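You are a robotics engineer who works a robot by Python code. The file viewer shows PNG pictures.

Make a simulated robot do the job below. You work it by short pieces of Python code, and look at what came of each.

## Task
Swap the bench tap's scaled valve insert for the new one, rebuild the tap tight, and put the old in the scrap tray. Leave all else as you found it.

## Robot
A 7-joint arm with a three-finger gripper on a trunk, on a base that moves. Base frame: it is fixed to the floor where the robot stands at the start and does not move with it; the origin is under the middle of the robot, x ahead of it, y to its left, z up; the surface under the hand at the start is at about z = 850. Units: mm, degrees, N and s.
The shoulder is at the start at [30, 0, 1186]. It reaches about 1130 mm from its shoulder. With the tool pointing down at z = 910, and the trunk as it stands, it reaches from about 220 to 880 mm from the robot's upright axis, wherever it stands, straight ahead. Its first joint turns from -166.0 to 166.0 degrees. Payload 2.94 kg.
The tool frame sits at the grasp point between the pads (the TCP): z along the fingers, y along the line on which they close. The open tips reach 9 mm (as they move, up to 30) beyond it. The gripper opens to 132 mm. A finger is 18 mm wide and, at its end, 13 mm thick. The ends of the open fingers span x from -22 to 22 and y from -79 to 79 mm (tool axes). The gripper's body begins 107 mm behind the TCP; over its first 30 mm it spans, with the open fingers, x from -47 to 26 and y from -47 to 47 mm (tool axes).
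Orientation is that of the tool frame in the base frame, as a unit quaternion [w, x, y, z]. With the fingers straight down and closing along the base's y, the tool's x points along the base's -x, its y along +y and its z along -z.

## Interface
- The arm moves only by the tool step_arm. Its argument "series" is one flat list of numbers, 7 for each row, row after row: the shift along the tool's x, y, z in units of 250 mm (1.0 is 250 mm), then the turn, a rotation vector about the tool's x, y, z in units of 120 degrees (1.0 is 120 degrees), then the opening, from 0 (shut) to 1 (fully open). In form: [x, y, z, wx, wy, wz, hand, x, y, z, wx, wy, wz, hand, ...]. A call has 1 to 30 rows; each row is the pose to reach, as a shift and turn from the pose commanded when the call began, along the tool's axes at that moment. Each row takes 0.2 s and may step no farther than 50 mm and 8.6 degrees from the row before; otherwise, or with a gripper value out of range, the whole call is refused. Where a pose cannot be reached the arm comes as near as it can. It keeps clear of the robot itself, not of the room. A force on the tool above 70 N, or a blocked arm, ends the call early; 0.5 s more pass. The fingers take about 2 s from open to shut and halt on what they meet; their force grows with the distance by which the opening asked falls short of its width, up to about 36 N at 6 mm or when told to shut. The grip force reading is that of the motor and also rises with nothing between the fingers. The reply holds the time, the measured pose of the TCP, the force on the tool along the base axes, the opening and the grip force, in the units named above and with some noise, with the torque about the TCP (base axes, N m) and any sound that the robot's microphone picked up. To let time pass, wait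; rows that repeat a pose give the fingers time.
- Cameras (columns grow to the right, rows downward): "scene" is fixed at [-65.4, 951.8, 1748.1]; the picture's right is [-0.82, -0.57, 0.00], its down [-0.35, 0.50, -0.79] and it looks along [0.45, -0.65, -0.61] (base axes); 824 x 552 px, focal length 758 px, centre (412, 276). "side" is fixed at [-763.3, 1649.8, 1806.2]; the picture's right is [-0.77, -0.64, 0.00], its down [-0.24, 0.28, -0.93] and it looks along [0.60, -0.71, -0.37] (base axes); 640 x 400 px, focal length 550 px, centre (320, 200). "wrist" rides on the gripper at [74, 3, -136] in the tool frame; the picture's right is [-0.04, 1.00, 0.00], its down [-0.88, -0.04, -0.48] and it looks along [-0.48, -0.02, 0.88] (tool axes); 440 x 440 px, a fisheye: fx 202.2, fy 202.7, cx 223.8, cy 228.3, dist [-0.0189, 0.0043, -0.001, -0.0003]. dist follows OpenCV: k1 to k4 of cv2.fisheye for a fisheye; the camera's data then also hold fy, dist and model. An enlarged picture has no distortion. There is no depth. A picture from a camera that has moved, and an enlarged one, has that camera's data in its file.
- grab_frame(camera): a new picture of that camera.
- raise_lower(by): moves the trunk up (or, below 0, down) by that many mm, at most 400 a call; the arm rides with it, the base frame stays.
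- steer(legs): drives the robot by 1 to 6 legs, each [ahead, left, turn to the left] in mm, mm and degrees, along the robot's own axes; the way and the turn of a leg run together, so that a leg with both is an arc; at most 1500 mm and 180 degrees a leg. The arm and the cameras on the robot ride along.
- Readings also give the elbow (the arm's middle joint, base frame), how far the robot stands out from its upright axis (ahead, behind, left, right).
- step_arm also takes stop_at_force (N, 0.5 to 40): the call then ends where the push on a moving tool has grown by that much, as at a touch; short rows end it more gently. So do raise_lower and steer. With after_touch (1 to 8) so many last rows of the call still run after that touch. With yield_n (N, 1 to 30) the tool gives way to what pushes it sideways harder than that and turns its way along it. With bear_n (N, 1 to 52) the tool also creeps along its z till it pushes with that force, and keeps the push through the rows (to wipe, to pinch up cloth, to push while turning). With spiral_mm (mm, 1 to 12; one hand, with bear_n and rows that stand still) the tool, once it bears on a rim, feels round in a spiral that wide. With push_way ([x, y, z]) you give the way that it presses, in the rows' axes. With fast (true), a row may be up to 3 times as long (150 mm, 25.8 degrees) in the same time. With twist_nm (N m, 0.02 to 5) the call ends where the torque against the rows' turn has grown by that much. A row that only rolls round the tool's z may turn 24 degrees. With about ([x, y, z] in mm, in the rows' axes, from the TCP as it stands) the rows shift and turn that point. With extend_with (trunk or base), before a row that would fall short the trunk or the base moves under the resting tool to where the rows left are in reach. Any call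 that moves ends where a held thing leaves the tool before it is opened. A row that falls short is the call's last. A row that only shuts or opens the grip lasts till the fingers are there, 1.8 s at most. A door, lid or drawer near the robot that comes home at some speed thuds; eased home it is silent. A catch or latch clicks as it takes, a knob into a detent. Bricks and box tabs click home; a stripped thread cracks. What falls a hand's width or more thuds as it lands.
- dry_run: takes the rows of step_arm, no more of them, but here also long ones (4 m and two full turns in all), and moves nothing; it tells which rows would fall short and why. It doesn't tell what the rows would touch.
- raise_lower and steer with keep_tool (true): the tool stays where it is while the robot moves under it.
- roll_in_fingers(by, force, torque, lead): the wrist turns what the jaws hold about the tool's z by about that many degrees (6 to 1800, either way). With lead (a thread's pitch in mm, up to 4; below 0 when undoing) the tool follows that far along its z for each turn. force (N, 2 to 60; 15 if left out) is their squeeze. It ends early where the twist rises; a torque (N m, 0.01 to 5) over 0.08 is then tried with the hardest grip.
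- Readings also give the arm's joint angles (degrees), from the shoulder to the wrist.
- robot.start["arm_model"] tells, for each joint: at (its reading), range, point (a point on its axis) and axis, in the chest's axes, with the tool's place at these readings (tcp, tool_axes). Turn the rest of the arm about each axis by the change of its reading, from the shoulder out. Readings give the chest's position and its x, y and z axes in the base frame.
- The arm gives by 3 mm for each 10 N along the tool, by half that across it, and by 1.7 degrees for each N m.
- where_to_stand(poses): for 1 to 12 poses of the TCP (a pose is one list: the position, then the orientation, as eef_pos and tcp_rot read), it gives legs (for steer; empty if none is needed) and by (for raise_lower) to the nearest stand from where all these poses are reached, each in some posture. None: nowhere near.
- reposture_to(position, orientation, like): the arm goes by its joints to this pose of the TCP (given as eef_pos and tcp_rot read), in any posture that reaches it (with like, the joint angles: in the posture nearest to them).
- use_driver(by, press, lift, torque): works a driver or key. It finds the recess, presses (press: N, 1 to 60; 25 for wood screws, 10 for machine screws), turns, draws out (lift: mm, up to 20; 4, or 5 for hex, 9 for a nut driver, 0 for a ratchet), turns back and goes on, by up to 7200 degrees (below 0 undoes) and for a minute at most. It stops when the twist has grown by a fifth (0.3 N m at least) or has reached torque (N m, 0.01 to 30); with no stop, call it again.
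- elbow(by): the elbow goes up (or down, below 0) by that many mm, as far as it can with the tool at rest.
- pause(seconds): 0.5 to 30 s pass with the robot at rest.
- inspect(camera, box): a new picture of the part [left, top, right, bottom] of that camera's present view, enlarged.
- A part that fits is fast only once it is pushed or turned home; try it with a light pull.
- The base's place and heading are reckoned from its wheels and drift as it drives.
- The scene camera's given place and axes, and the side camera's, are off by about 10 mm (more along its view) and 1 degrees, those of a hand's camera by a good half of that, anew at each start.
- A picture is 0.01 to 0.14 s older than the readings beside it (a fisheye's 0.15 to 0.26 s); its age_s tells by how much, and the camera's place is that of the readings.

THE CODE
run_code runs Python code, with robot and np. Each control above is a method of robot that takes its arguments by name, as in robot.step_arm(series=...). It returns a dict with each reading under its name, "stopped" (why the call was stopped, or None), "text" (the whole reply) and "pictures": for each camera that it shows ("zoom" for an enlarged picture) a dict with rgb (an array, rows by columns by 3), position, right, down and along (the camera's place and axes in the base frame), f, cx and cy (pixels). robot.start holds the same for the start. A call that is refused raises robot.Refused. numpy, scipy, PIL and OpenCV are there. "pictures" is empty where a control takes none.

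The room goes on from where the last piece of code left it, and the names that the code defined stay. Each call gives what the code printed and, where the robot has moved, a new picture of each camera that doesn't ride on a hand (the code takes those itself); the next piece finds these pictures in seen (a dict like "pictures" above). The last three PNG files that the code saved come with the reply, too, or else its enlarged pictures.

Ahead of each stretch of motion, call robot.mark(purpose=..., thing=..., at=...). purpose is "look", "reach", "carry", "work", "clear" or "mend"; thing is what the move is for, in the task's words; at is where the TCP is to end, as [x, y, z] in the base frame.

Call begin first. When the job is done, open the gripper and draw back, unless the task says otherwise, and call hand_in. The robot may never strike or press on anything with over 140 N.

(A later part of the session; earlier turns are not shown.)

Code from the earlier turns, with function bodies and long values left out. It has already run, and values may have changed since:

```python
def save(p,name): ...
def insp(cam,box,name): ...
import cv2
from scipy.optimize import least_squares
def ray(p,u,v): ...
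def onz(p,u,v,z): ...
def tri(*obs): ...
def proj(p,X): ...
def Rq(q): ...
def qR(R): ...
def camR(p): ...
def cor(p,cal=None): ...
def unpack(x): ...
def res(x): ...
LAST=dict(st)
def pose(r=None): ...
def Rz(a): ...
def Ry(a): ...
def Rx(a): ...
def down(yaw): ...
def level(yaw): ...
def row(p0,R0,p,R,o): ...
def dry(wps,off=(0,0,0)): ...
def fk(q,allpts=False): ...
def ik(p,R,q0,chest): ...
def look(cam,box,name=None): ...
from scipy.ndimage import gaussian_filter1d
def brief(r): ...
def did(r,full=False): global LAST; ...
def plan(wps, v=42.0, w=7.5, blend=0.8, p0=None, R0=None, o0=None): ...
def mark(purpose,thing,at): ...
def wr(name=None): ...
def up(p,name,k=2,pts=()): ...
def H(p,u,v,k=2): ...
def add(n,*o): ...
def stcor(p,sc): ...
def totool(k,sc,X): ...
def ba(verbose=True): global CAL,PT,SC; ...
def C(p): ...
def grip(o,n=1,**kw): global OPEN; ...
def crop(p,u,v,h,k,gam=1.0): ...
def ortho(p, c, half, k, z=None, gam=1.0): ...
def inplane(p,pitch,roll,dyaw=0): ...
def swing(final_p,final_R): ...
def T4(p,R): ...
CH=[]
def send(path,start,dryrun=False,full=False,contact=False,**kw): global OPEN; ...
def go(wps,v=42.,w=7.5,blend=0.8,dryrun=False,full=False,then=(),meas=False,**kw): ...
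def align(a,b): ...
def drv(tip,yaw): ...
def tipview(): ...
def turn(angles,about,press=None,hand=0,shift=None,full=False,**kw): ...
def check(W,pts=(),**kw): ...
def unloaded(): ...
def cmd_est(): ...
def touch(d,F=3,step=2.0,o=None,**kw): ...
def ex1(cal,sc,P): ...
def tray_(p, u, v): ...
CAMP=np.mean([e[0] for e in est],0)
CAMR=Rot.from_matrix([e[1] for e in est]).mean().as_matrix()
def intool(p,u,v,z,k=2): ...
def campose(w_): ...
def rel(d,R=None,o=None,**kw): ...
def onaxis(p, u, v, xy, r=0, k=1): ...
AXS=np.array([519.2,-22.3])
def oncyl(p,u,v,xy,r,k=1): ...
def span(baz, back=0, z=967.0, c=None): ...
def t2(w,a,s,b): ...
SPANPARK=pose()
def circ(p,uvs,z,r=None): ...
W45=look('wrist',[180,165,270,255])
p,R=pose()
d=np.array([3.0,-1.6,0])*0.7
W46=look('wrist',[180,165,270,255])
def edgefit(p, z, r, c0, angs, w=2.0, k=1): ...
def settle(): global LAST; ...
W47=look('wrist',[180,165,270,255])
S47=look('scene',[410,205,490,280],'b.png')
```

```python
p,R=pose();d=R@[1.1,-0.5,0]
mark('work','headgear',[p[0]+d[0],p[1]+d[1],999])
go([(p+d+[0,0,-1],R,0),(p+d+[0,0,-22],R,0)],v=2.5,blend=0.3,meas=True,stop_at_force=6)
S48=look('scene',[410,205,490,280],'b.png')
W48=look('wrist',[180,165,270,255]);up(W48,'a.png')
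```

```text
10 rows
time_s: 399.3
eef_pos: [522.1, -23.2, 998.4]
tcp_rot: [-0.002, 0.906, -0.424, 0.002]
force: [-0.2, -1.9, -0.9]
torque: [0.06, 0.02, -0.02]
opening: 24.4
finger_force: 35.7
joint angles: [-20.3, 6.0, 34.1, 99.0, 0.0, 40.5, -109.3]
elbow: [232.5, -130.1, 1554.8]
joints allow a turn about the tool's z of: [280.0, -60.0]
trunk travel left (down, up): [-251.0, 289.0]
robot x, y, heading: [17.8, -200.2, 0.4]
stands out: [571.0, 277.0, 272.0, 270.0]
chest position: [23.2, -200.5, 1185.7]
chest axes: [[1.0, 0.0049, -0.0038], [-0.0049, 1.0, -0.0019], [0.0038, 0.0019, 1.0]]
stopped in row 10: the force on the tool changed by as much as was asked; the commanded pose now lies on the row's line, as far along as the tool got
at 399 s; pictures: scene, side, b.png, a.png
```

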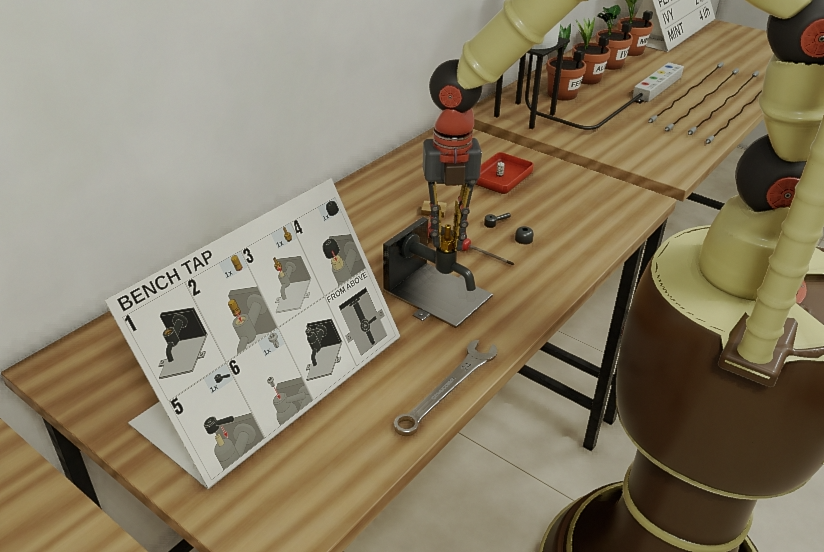

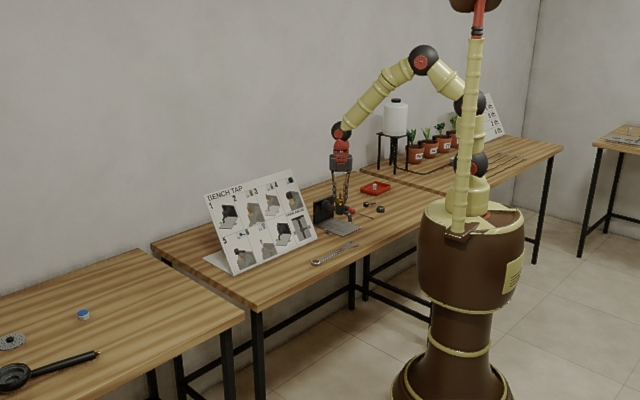

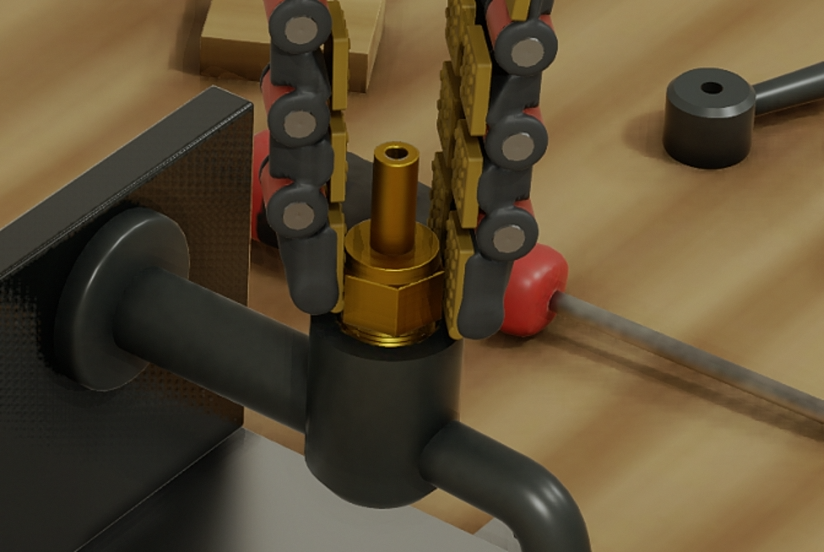

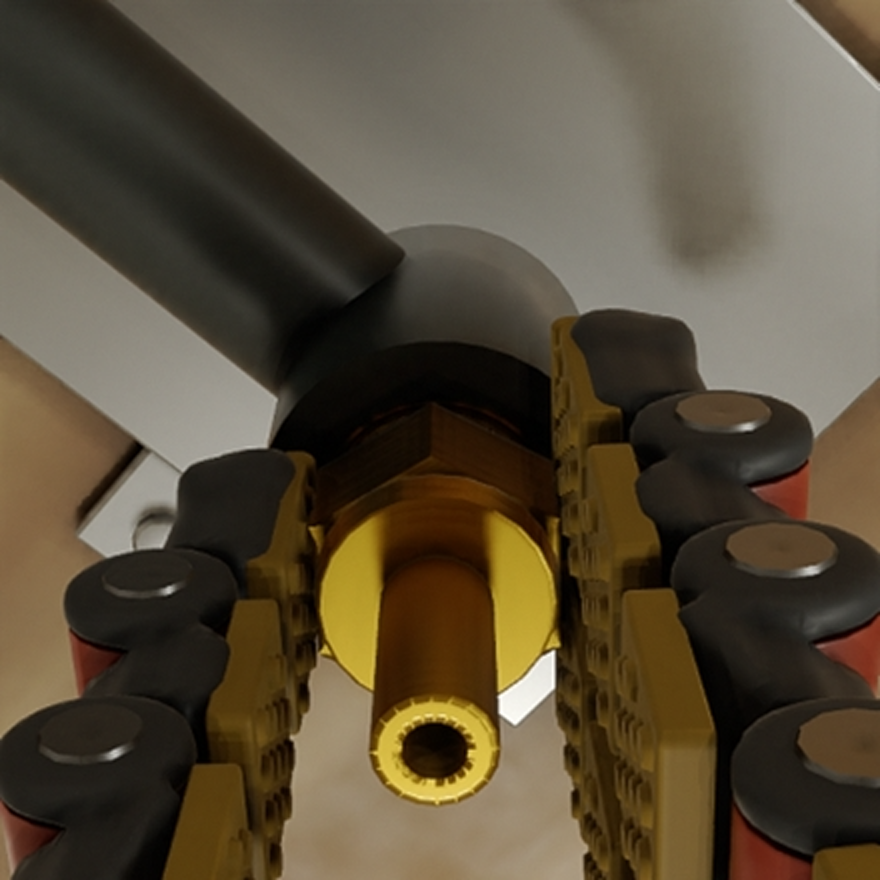

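```python
print(onaxis(S48,397,152,AXS))
r=turn([0,0]+[-6,-18]+list(range(-36,-253,-18)),np.array([-1.2,0.5,0]),6,twist_nm=0.5,full=True)
S49=look('scene',[410,205,490,280],'b.png')
W49=look('wrist',[180,165,270,255]);up(W49,'a.png')
```

```text
(array([ 519.36,  -22.2 , 1008.71]), 0.18611629923545248)
time_s: 403.1
eef_pos: [523.0, -21.2, 997.4]
tcp_rot: [-0.003, 0.873, 0.489, 0.001]
force: [-0.1, 2.8, 6.3]
torque: [-0.01, -0.01, 0.01]
opening: 24.4
finger_force: 36.2
joint angles: [-20.3, 6.3, 34.1, 98.8, 0.6, 40.5, 141.7]
elbow: [234.7, -132.0, 1553.5]
joints allow a turn about the tool's z of: [30.0, -310.0]
trunk travel left (down, up): [-251.0, 289.0]
robot x, y, heading: [17.8, -200.2, 0.4]
stands out: [569.0, 277.0, 272.0, 270.0]
chest position: [21.2, -199.1, 1186.9]
chest axes: [[1.0, 0.0049, -0.0034], [-0.005, 1.0, -0.0024], [0.0033, 0.0024, 1.0]]
   point [522.8  -22.48 997.39] torque about it [-0.   -0.01  0.01] yaw z/x 100.8 58.5
at 403 s; pictures: scene, side, b.png, a.png
```

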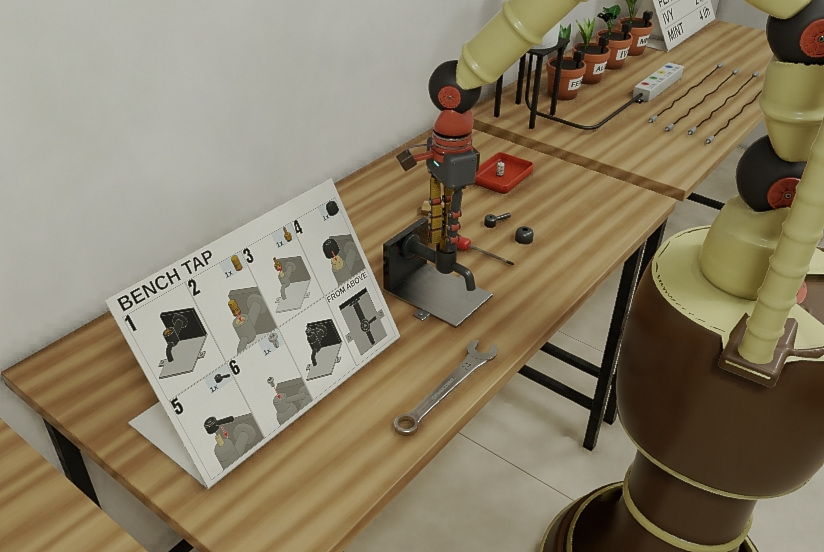

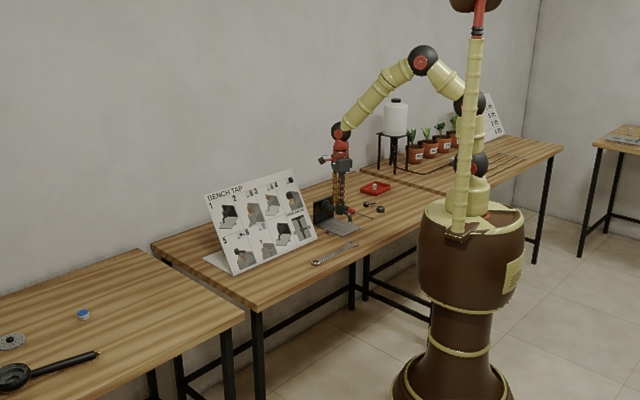

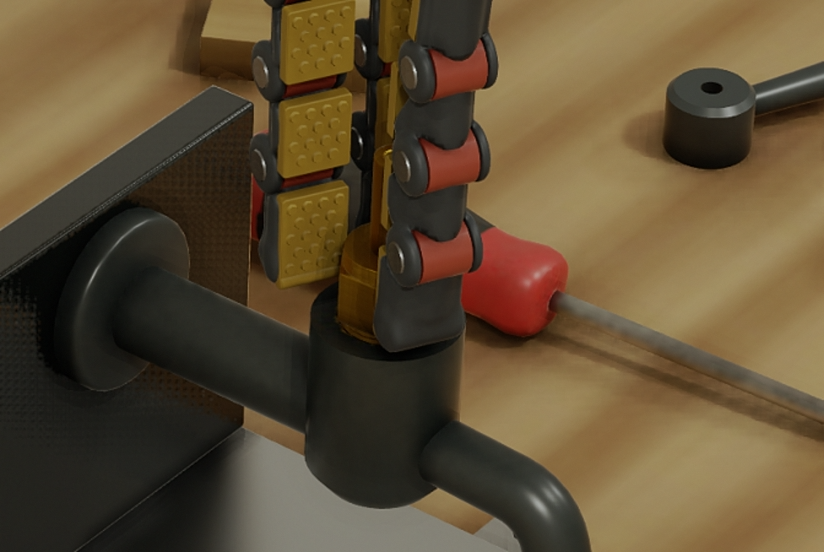

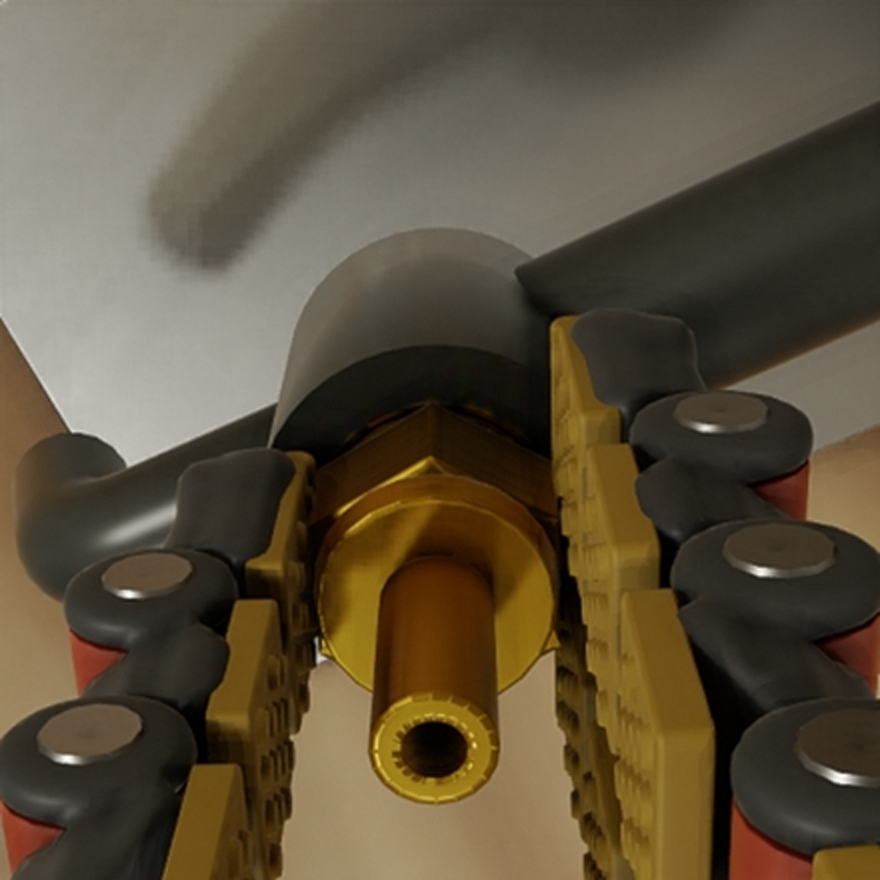

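```python
p,R=pose()
r=did(robot.step_arm(series=[float(x) for x in list(R.T@[-0.6,0.3,2.6]/250)+[0,0,0,0]]))
r=did(robot.roll_in_fingers(by=1800,force=25,lead=1.5),True);CH.clear()
W50=look('wrist',[180,165,270,255]);up(W50,'a.png')
S50=look('scene',[410,205,490,280],'b.png')
```

```text
t 403.5 pos [523.0, -21.1, 997.4] q [-0.003, 0.873, 0.487, 0.001] F [1.6, 2.6, -1.6] T [-0.02, -0.06, 0.03] open 24.4 grip 36.1 stop None
   joints [-20.3, 6.1, 34.1, 99.0, 0.6, 40.5, 141.8]
time_s: 462.3
eef_pos: [520.8, -21.9, 992.5]
tcp_rot: [0.002, 0.911, 0.412, 0.005]
force: [0.7, 0.3, 0.6]
mean force: [0.89, 0.43, -0.34]
torque: [0.02, 0.0, 0.01]
opening: 37.4
finger_force: 0.0
joint angles: [-20.6, 6.1, 34.1, 99.7, -0.3, 39.1, 152.5]
elbow: [234.0, -130.5, 1552.4]
trunk travel left (down, up): [-251.0, 289.0]
robot x, y, heading: [17.8, -200.2, 0.4]
stands out: [576.0, 277.0, 272.0, 270.0]
chest position: [22.2, -199.1, 1185.7]
chest axes: [[1.0, 0.005, -0.0039], [-0.005, 1.0, -0.0022], [0.0039, 0.0022, 1.0]]
fingers rolled: 910.0
strokes: 6
at 462 s; pictures: scene, side, a.png, b.png
```

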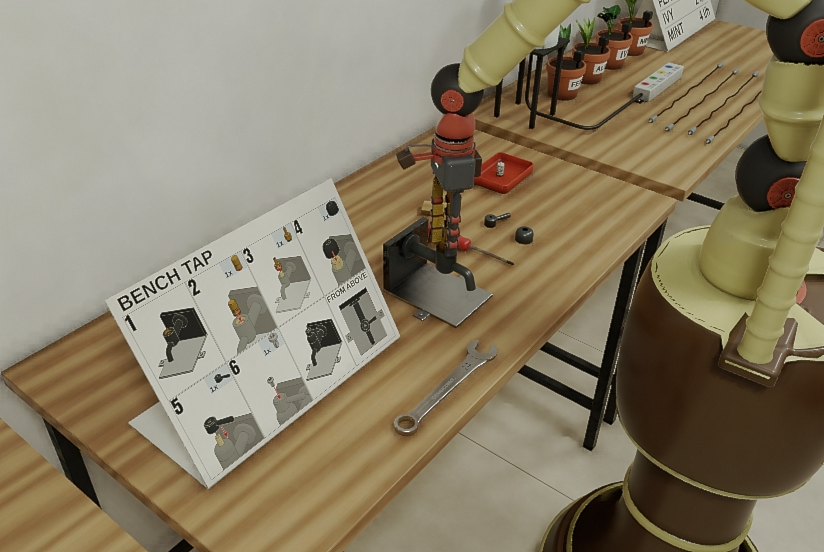

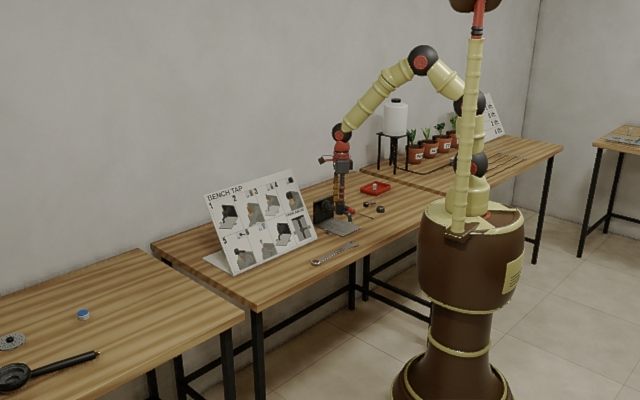

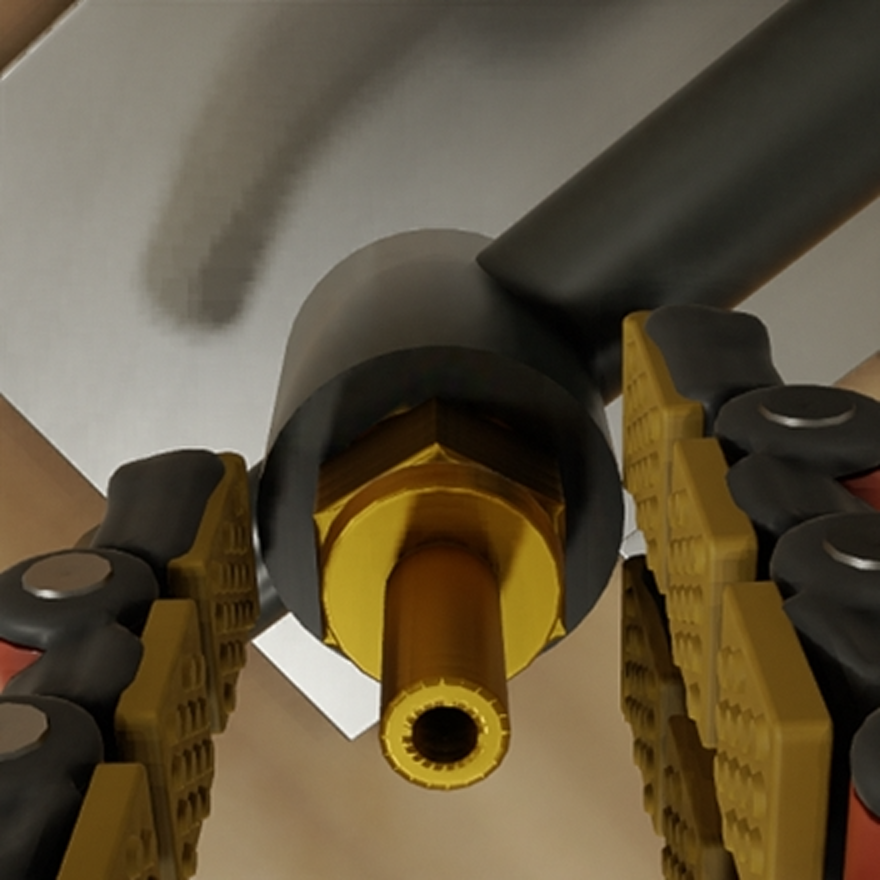

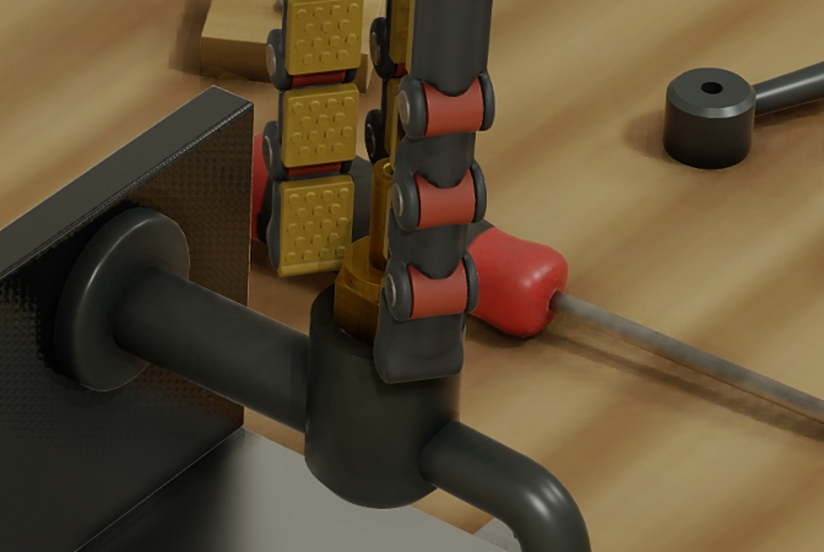

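```python
r=did(robot.roll_in_fingers(by=720,force=25,lead=0.7),True);CH.clear()
W51=look('wrist',[180,165,270,255]);up(W51,'a.png')
S51=look('scene',[410,205,490,280],'b.png')
```

```text
time_s: 511.7
eef_pos: [521.3, -21.6, 992.1]
tcp_rot: [0.004, -0.704, 0.71, 0.0]
force: [0.0, 0.1, 0.1]
mean force: [-0.37, -0.67, -0.23]
torque: [0.01, 0.0, -0.03]
opening: 37.4
finger_force: 0.0
joint angles: [-20.5, 6.3, 33.9, 99.7, 0.2, 39.1, -68.9]
elbow: [236.6, -130.0, 1553.2]
trunk travel left (down, up): [-251.0, 289.0]
robot x, y, heading: [17.8, -200.2, 0.4]
stands out: [565.0, 277.0, 272.0, 270.0]
chest position: [22.2, -199.1, 1185.7]
chest axes: [[1.0, 0.005, -0.0039], [-0.005, 1.0, -0.0022], [0.0039, 0.0022, 1.0]]
fingers rolled: 319.0
strokes: 6
stopped: it turns too hard, or the strokes slip, at about 0.41 N m
at 512 s; pictures: scene, side, a.png, b.png
```

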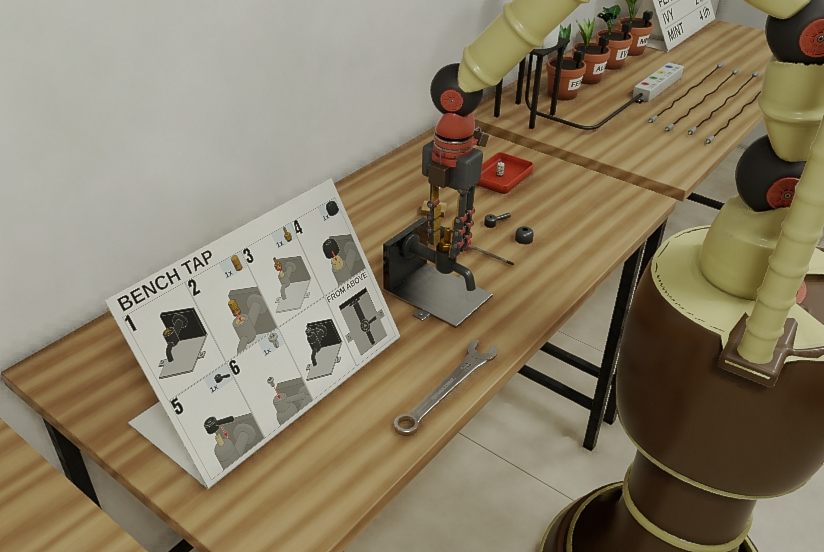

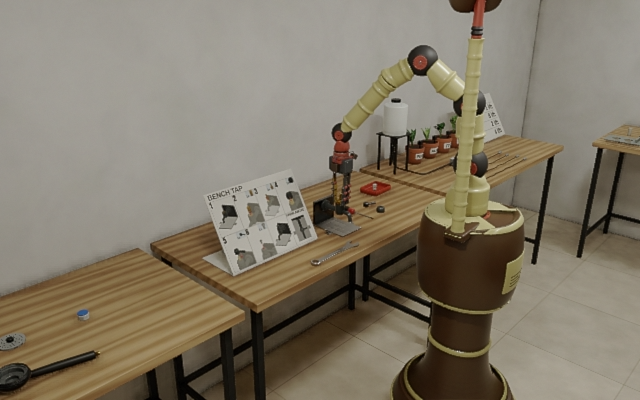

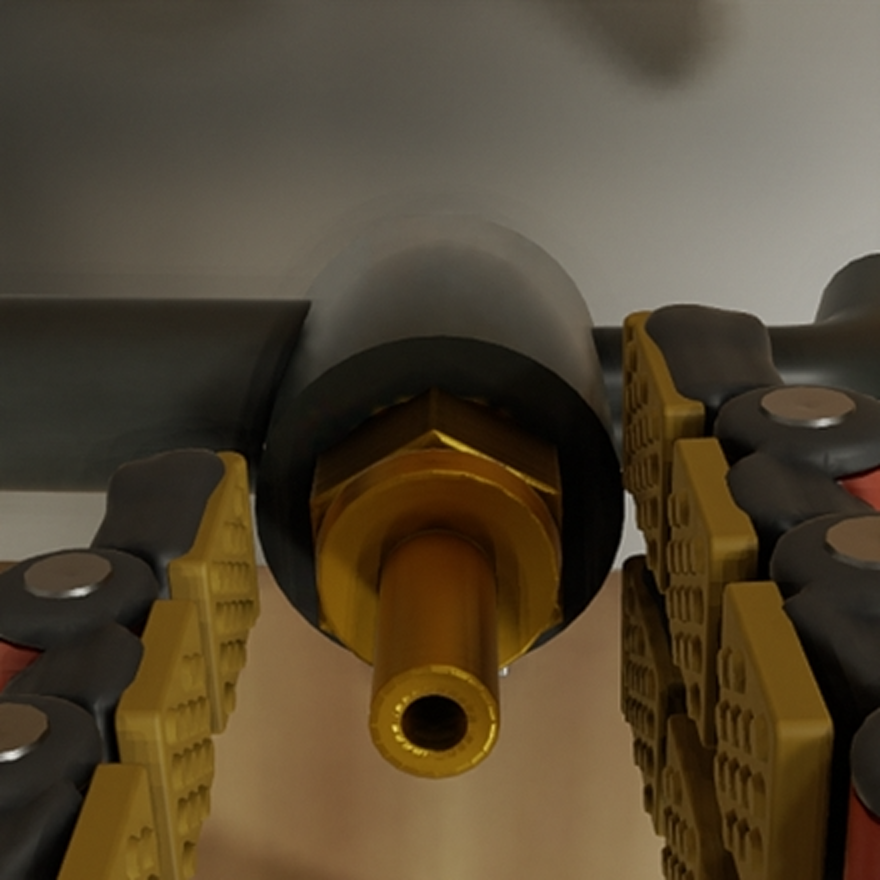

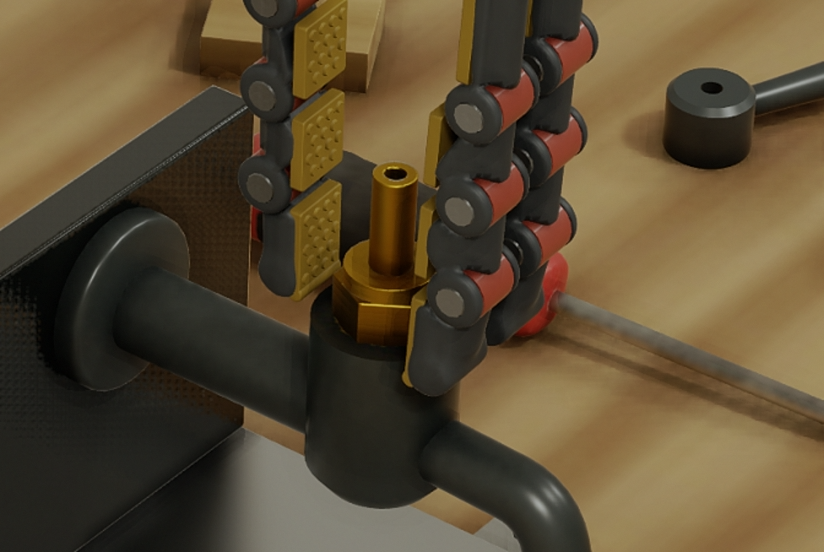

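```python
print(onaxis(S51,395,173,AXS),[oncyl(S51,*uv,AXS,13.8) for uv in [(359,305),(357,340)]])
OPEN=37.4;p,R=pose();P_,R_=SPANPARK;R_=down(86.5)
mark('reach','spanner',P_)
go([(p+[0,0,55],R,37,30),((470,80,1040),down(88),37),(P_+[8,-20,70],R_,36),(P_+[0,0,40],R_,36),(P_+[0,0,12],R_,34,20)])
settle()
W52=look('wrist',[170,130,280,260]);up(W52,'a.png')
S52=look('scene',[410,215,490,290],'b.png')
```

```text
(array([ 519.52,  -22.11, 1002.7 ]), 0.377004028653129) [(array([519.43,  -8.5 , 971.8 ]), np.float64(89.1)), (array([519.46,  -8.5 , 961.47]), np.float64(88.9))]
14 rows
t 515.1 pos [391.2, 229.9, 891.2] q [0.002, -0.685, 0.728, -0.004] F [0.7, -0.4, 0.0] T [-0.04, -0.01, 0.0] open 34.4 grip 0.0 stop None
   joints [-51.3, 19.8, 36.6, 90.4, -0.7, 32.7, -34.3]
   err [ 0.   0.5 -0.9] [-0.18 -0.48  0.01]
t 515.6 pos [391.2, 229.9, 891.3] q [0.002, -0.685, 0.728, -0.004] F [0.3, -1.0, -0.7] T [0.0, -0.01, 0.0] open 34.4 grip 0.1 stop None
   joints [-51.3, 19.8, 36.6, 90.5, -0.7, 32.7, -34.3]
at 516 s; pictures: scene, side, a.png, b.png
```

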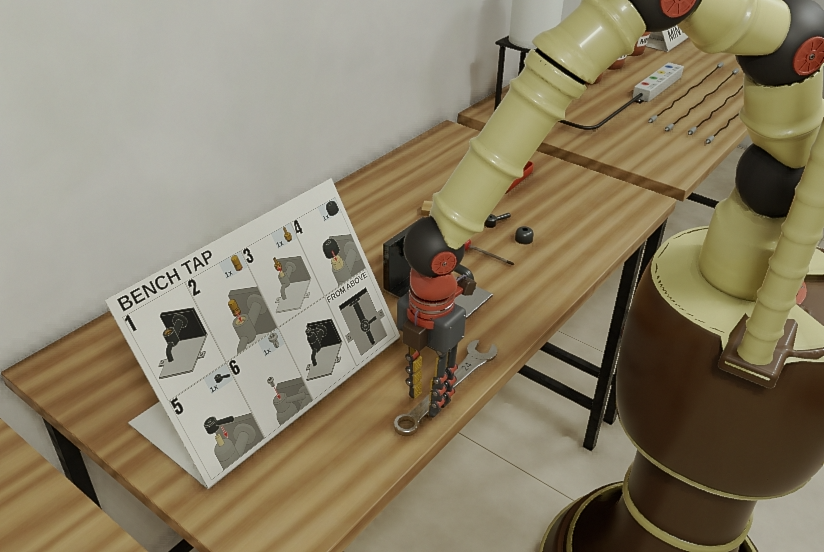

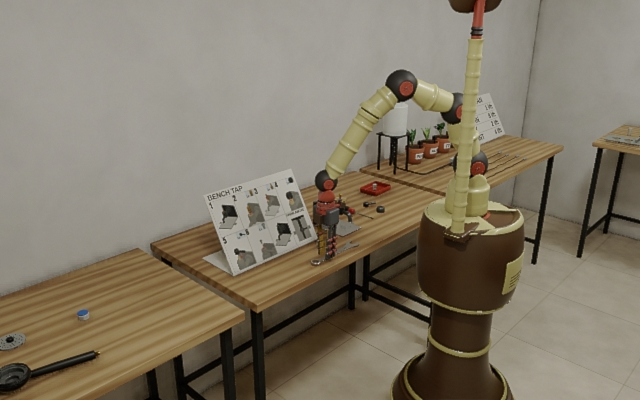

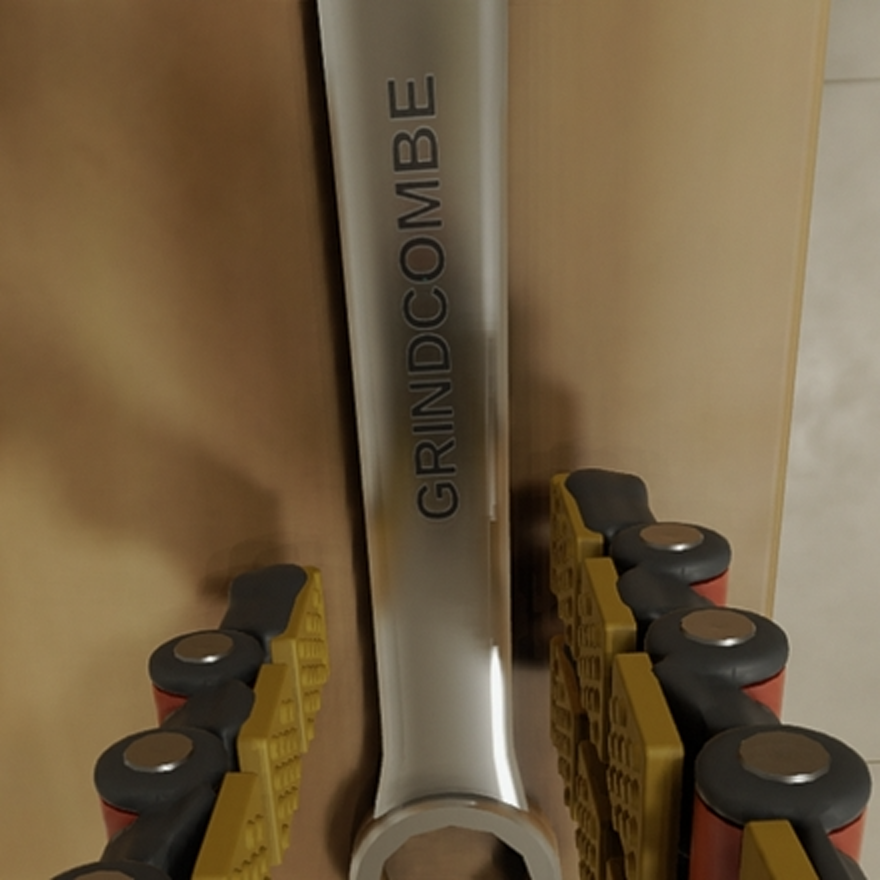

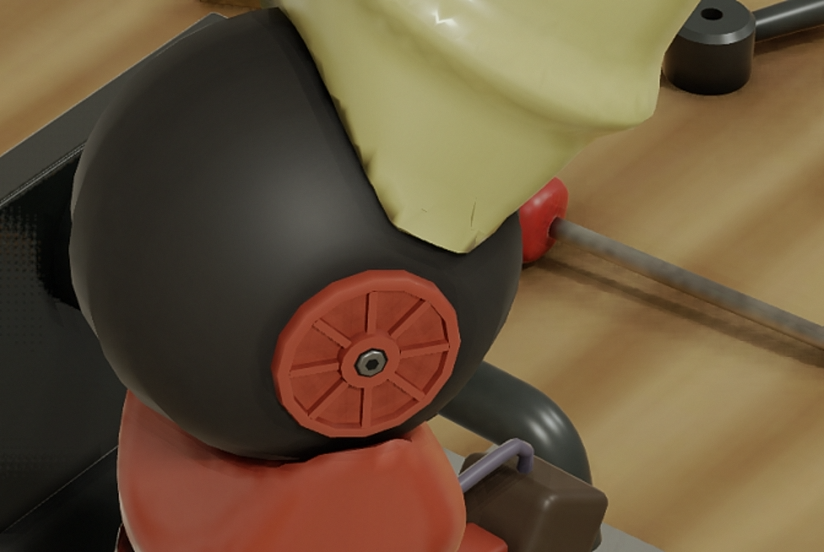

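```python
r=touch([0,0,-15],3,2,o=32)
grip(0)
p,R=pose();AX2=np.array([520.6,-22.8]);pp,Rp=span(149.2,42,c=AX2);print(pp)
mark('carry','spanner',pp)
go([(p+[0,0,45],R,0,22),(*span(128,80,964,c=AX2),0,32),(pp,Rp,0,18)])
settle()
W53=look('wrist',[175,12,265,90]);up(W53,'a.png')
S53=look('scene',[410,215,500,300],'b.png')
```

```text
time_s: 517.8
eef_pos: [391.7, 230.3, 880.3]
tcp_rot: [0.002, -0.685, 0.729, -0.004]
force: [-0.7, 0.6, 0.3]
torque: [0.02, 0.01, -0.02]
opening: 32.4
finger_force: 0.0
joint angles: [-51.4, 20.7, 37.2, 90.1, -0.9, 31.4, -34.0]
elbow: [227.7, 25.6, 1478.6]
joints allow a turn about the tool's z of: [200.0, -130.0]
trunk travel left (down, up): [-251.0, 289.0]
robot x, y, heading: [17.8, -200.2, 0.4]
stands out: [438.0, 277.0, 497.0, 270.0]
chest position: [21.0, -195.9, 1185.8]
chest axes: [[1.0, 0.005, -0.0033], [-0.005, 1.0, -0.0044], [0.0033, 0.0044, 1.0]]
stopped in row 8: the force on the tool changed by as much as was asked; the commanded pose now lies on the row's line, as far along as the tool got
t 518.9 pos [392.3, 229.3, 879.4] q [0.002, -0.685, 0.729, -0.004] F [-0.3, 0.3, 0.4] T [-0.02, -0.03, -0.07] open 22.2 grip 35.7 stop None
   joints [-51.4, 20.7, 37.1, 90.1, -0.9, 31.5, -34.0]
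[367.27 116.58 995.8 ]
13 rows
t 521.8 pos [365.2, 116.8, 995.8] q [0.002, 0.917, -0.398, -0.004] F [0.5, 0.5, -2.5] T [0.13, 0.11, 0.0] open 22.2 grip 36.0 stop None
   joints [-44.5, -0.3, 35.5, 107.1, 0.5, 37.7, -88.7]
   err [-2.07  0.22  0.  ] [-0.03  0.51 -0.22]
t 522.3 pos [364.9, 116.9, 995.9] q [0.002, 0.917, -0.398, -0.004] F [0.5, 0.5, -2.7] T [0.16, 0.09, -0.03] open 22.2 grip 35.8 stop None
   joints [-44.5, -0.3, 35.5, 107.2, 0.5, 37.7, -88.6]
at 522 s; pictures: scene, side, a.png, b.png
```

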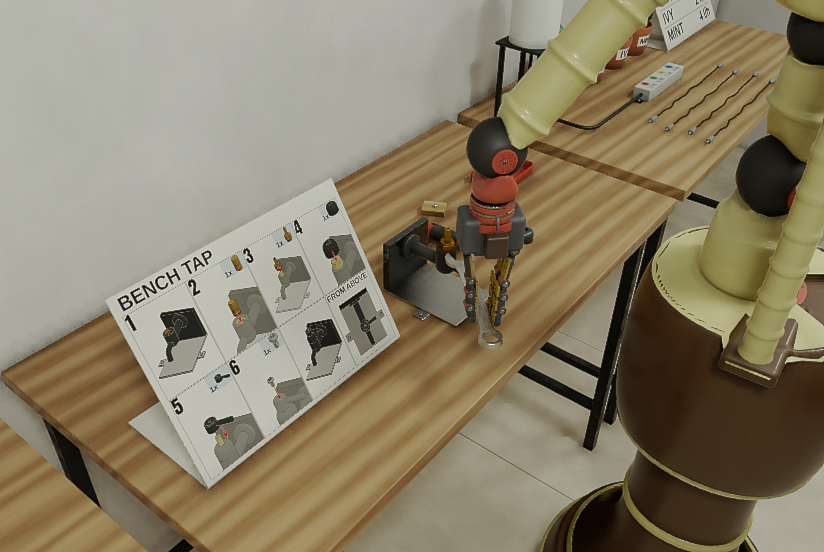

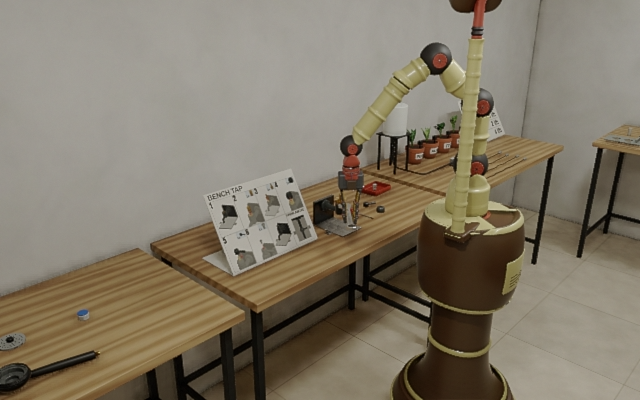

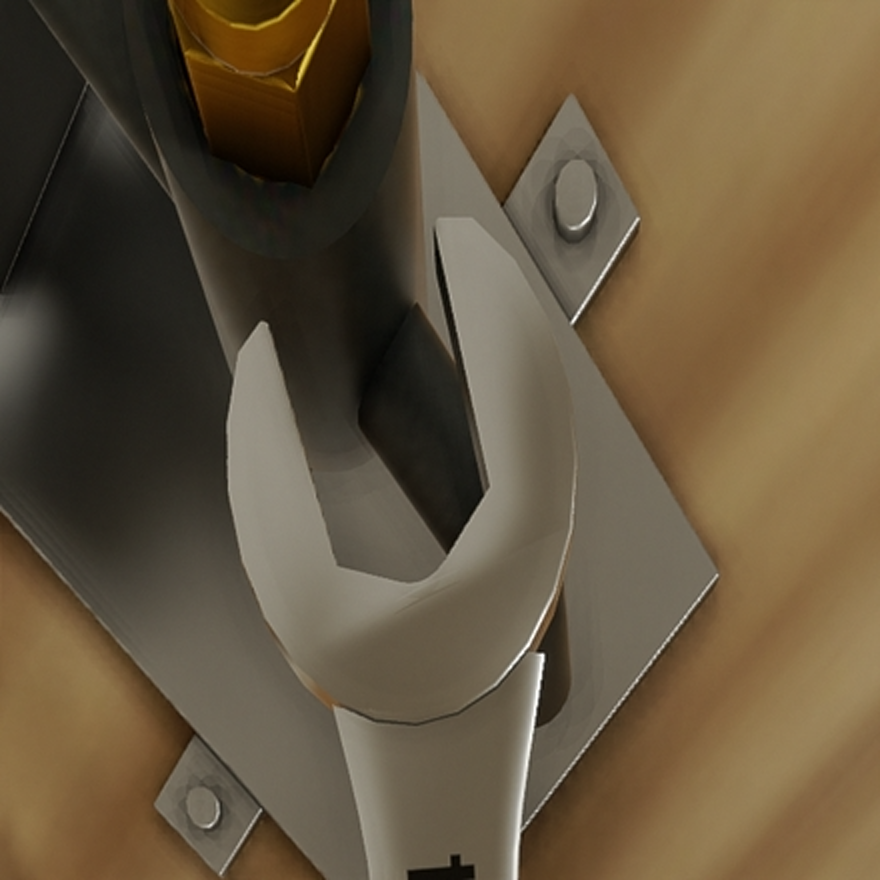

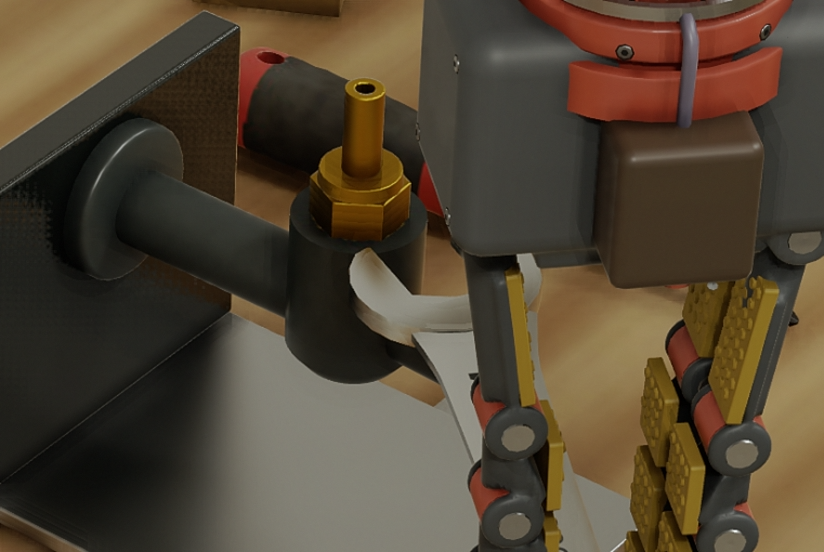

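```python
J=[t2(W53,a,S53,b) for a,b in [((265,322),(368,248)),((337,565),(411,294)),((297,92),(381,205)),((311,186),(379,240))]]
p,R=campose(W53)
for x,e in J: print(x,e,R.T@(x-p))
A=intool(W53,337,565,26);B=intool(W53,490,487,26);print(A,B)
JAW=np.array([167.4,-4.9,28.8])
p,R=pose();u=np.array([np.cos(np.radians(-30.8)),np.sin(np.radians(-30.8)),0]);n=np.array([-u[1],u[0],0])
mark('work','headgear',p+43*u)
go([(p+14*u+0.4*n,R,0),(p+48*u+0.4*n,R,0)],v=4,blend=0.3,meas=True,stop_at_force=7)
print('travel',(pose()[0]-p)@u,pose()[0]+pose()[1]@JAW)
W54=look('wrist',[175,12,265,90]);up(W54,'a.png')
S54=look('scene',[410,215,490,290],'b.png')
```

```text
[503.44  -1.06 968.16] [0.4, 0.4] [180.99 -21.87  27.19]
[481.51  11.68 969.21] [0.2, 0.2] [156.71 -14.5   26.27]
[510.25 -18.84 969.55] [0.1, 0.1] [198.64 -14.73  25.78]
[510.33 -18.69 957.98] [0.2, 0.2] [198.63 -14.94  37.35]
[156.57 -14.91  26.  ] [163.62   9.13  26.  ]
13 rows
time_s: 524.3
eef_pos: [383.8, 107.5, 995.1]
tcp_rot: [-0.001, 0.917, -0.399, 0.0]
force: [-0.9, 1.1, -2.7]
torque: [0.13, 0.15, 0.04]
opening: 22.2
finger_force: 35.8
joint angles: [-42.3, 0.2, 35.5, 106.5, 0.1, 37.4, -90.6]
elbow: [172.2, -90.3, 1570.0]
joints allow a turn about the tool's z of: [260.0, -80.0]
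trunk travel left (down, up): [-251.0, 289.0]
robot x, y, heading: [17.8, -200.2, 0.4]
stands out: [438.0, 277.0, 373.0, 270.0]
chest position: [21.1, -198.8, 1185.7]
chest axes: [[1.0, 0.0048, -0.0029], [-0.0048, 1.0, -0.0032], [0.0029, 0.0033, 1.0]]
stopped in row 7: the force on the tool changed by as much as was asked; the commanded pose now lies on the row's line, as far along as the tool got
travel 21.047544981772962 [501.51 -11.59 966.18]
at 524 s; pictures: scene, side, a.png, b.png
```

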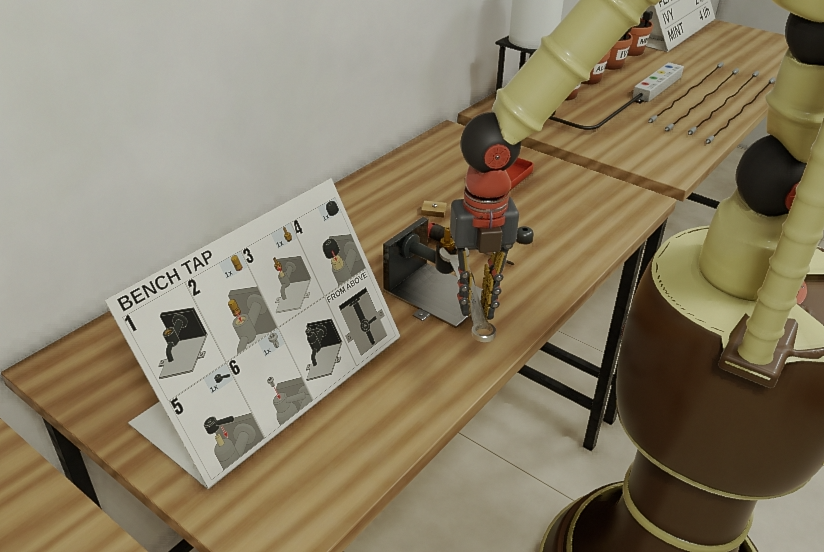

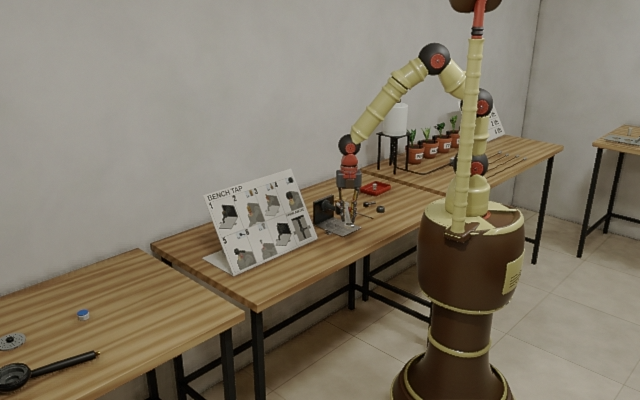

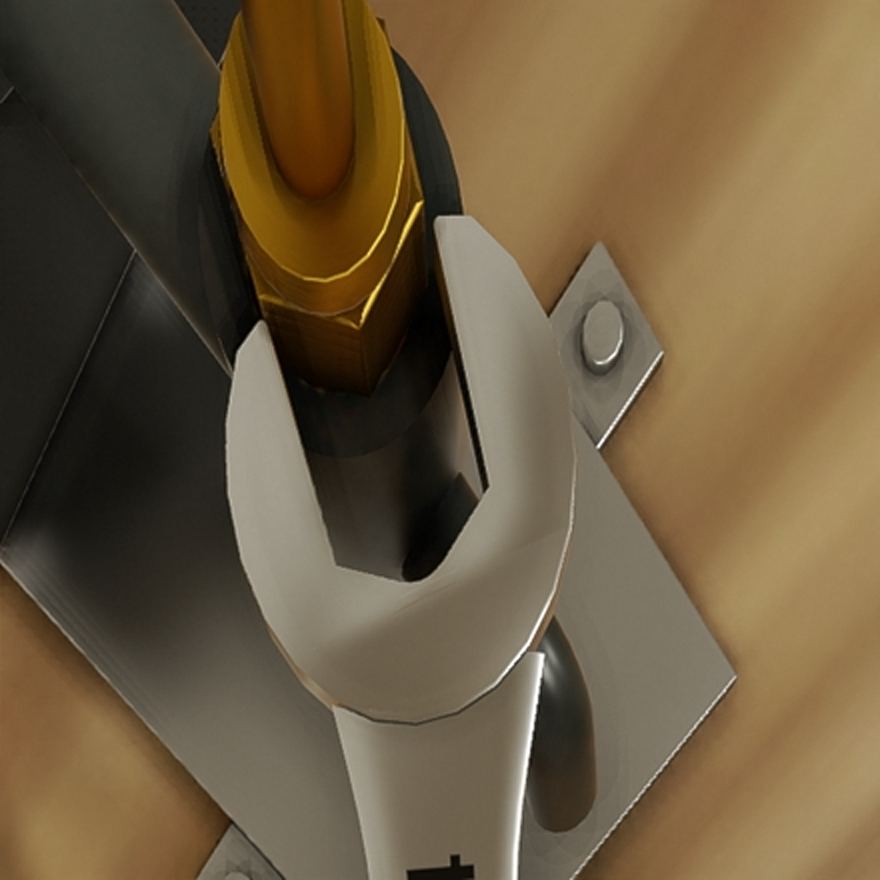

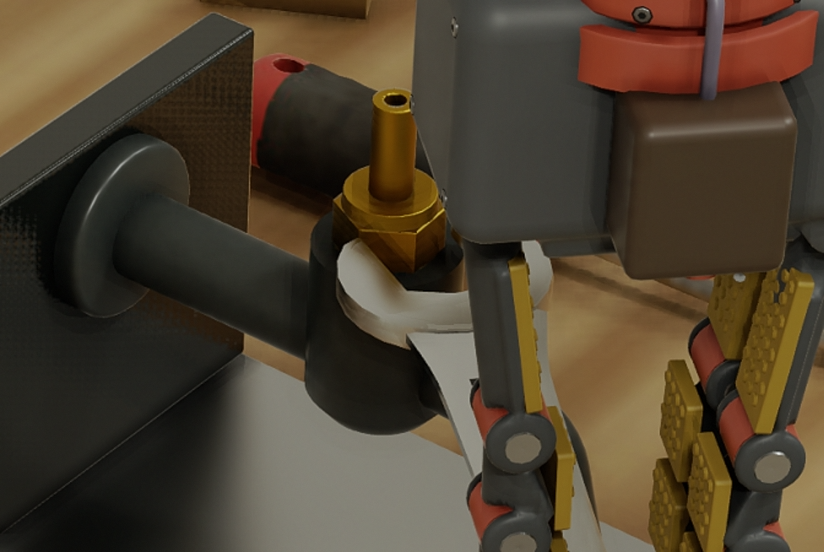

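```python
zt=pose()[0][2]-972.6
L=intool(W54,260,295,zt);Rr=intool(W54,422,201,zt);M=intool(W54,360,327,zt)
Ta=intool(W54,265,322,26);Tb=intool(W54,439,219,26);A=intool(W54,337,565,26);B=intool(W54,490,487,26)
dj=(Ta-A+Tb-B)[:2];dj/=np.linalg.norm(dj);nj=np.array([-dj[1],dj[0]]);c0=(A+B)[:2]/2
for nm,X in dict(L=L,R=Rr,M=M,Ta=Ta,Tb=Tb,A=A,B=B).items(): print(nm,round((X[:2]-c0)@dj,2),round((X[:2]-c0)@nj,2))
print(np.degrees(np.arctan2(dj[1],dj[0])))
```

```text
L 25.03 -12.8
R 25.21 10.86
M 18.19 -0.79
Ta 24.8 -13.1
Tb 25.25 13.1
A -0.1 -12.53
B 0.1 12.53
-15.897617285986485
at 524 s; pictures: none, as the robot has not moved
```

```python
p,R=pose();u=R@np.r_[dj,0];u[2]=0;s_=R@np.r_[nj,0]*-1.05;s_[2]=0
go([(p-1.0*u+s_*0.8,R,0),(p+s_,R,0),(p+27*u+s_,R,0)],v=2.5,blend=0.2,meas=True,stop_at_force=7)
print('travel',(pose()[0]-p)@u,pose()[0]+pose()[1]@JAW)
W55=look('wrist',[175,12,265,90]);up(W55,'a.png')
S55=look('scene',[410,215,490,290],'b.png')
```

```text
12 rows
time_s: 527.5
eef_pos: [405.1, 94.7, 995.7]
tcp_rot: [-0.002, 0.917, -0.4, -0.003]
force: [-3.5, 1.7, -1.8]
torque: [0.09, 0.2, -0.28]
opening: 22.2
finger_force: 35.6
joint angles: [-39.2, 1.3, 35.2, 105.3, 0.6, 37.8, -93.8]
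elbow: [180.7, -92.8, 1567.3]
joints allow a turn about the tool's z of: [260.0, -70.0]
trunk travel left (down, up): [-251.0, 289.0]
robot x, y, heading: [17.8, -200.2, 0.4]
stands out: [459.0, 277.0, 360.0, 270.0]
chest position: [20.4, -197.8, 1185.3]
chest axes: [[1.0, 0.0049, -0.0024], [-0.0049, 1.0, -0.0034], [0.0024, 0.0034, 1.0]]
stopped in row 12: the force on the tool changed by as much as was asked; the commanded pose now lies on the row's line, as far along as the tool got
travel 24.85008784282631 [522.46 -24.48 965.72]
at 527 s; pictures: scene, side, a.png, b.png
```

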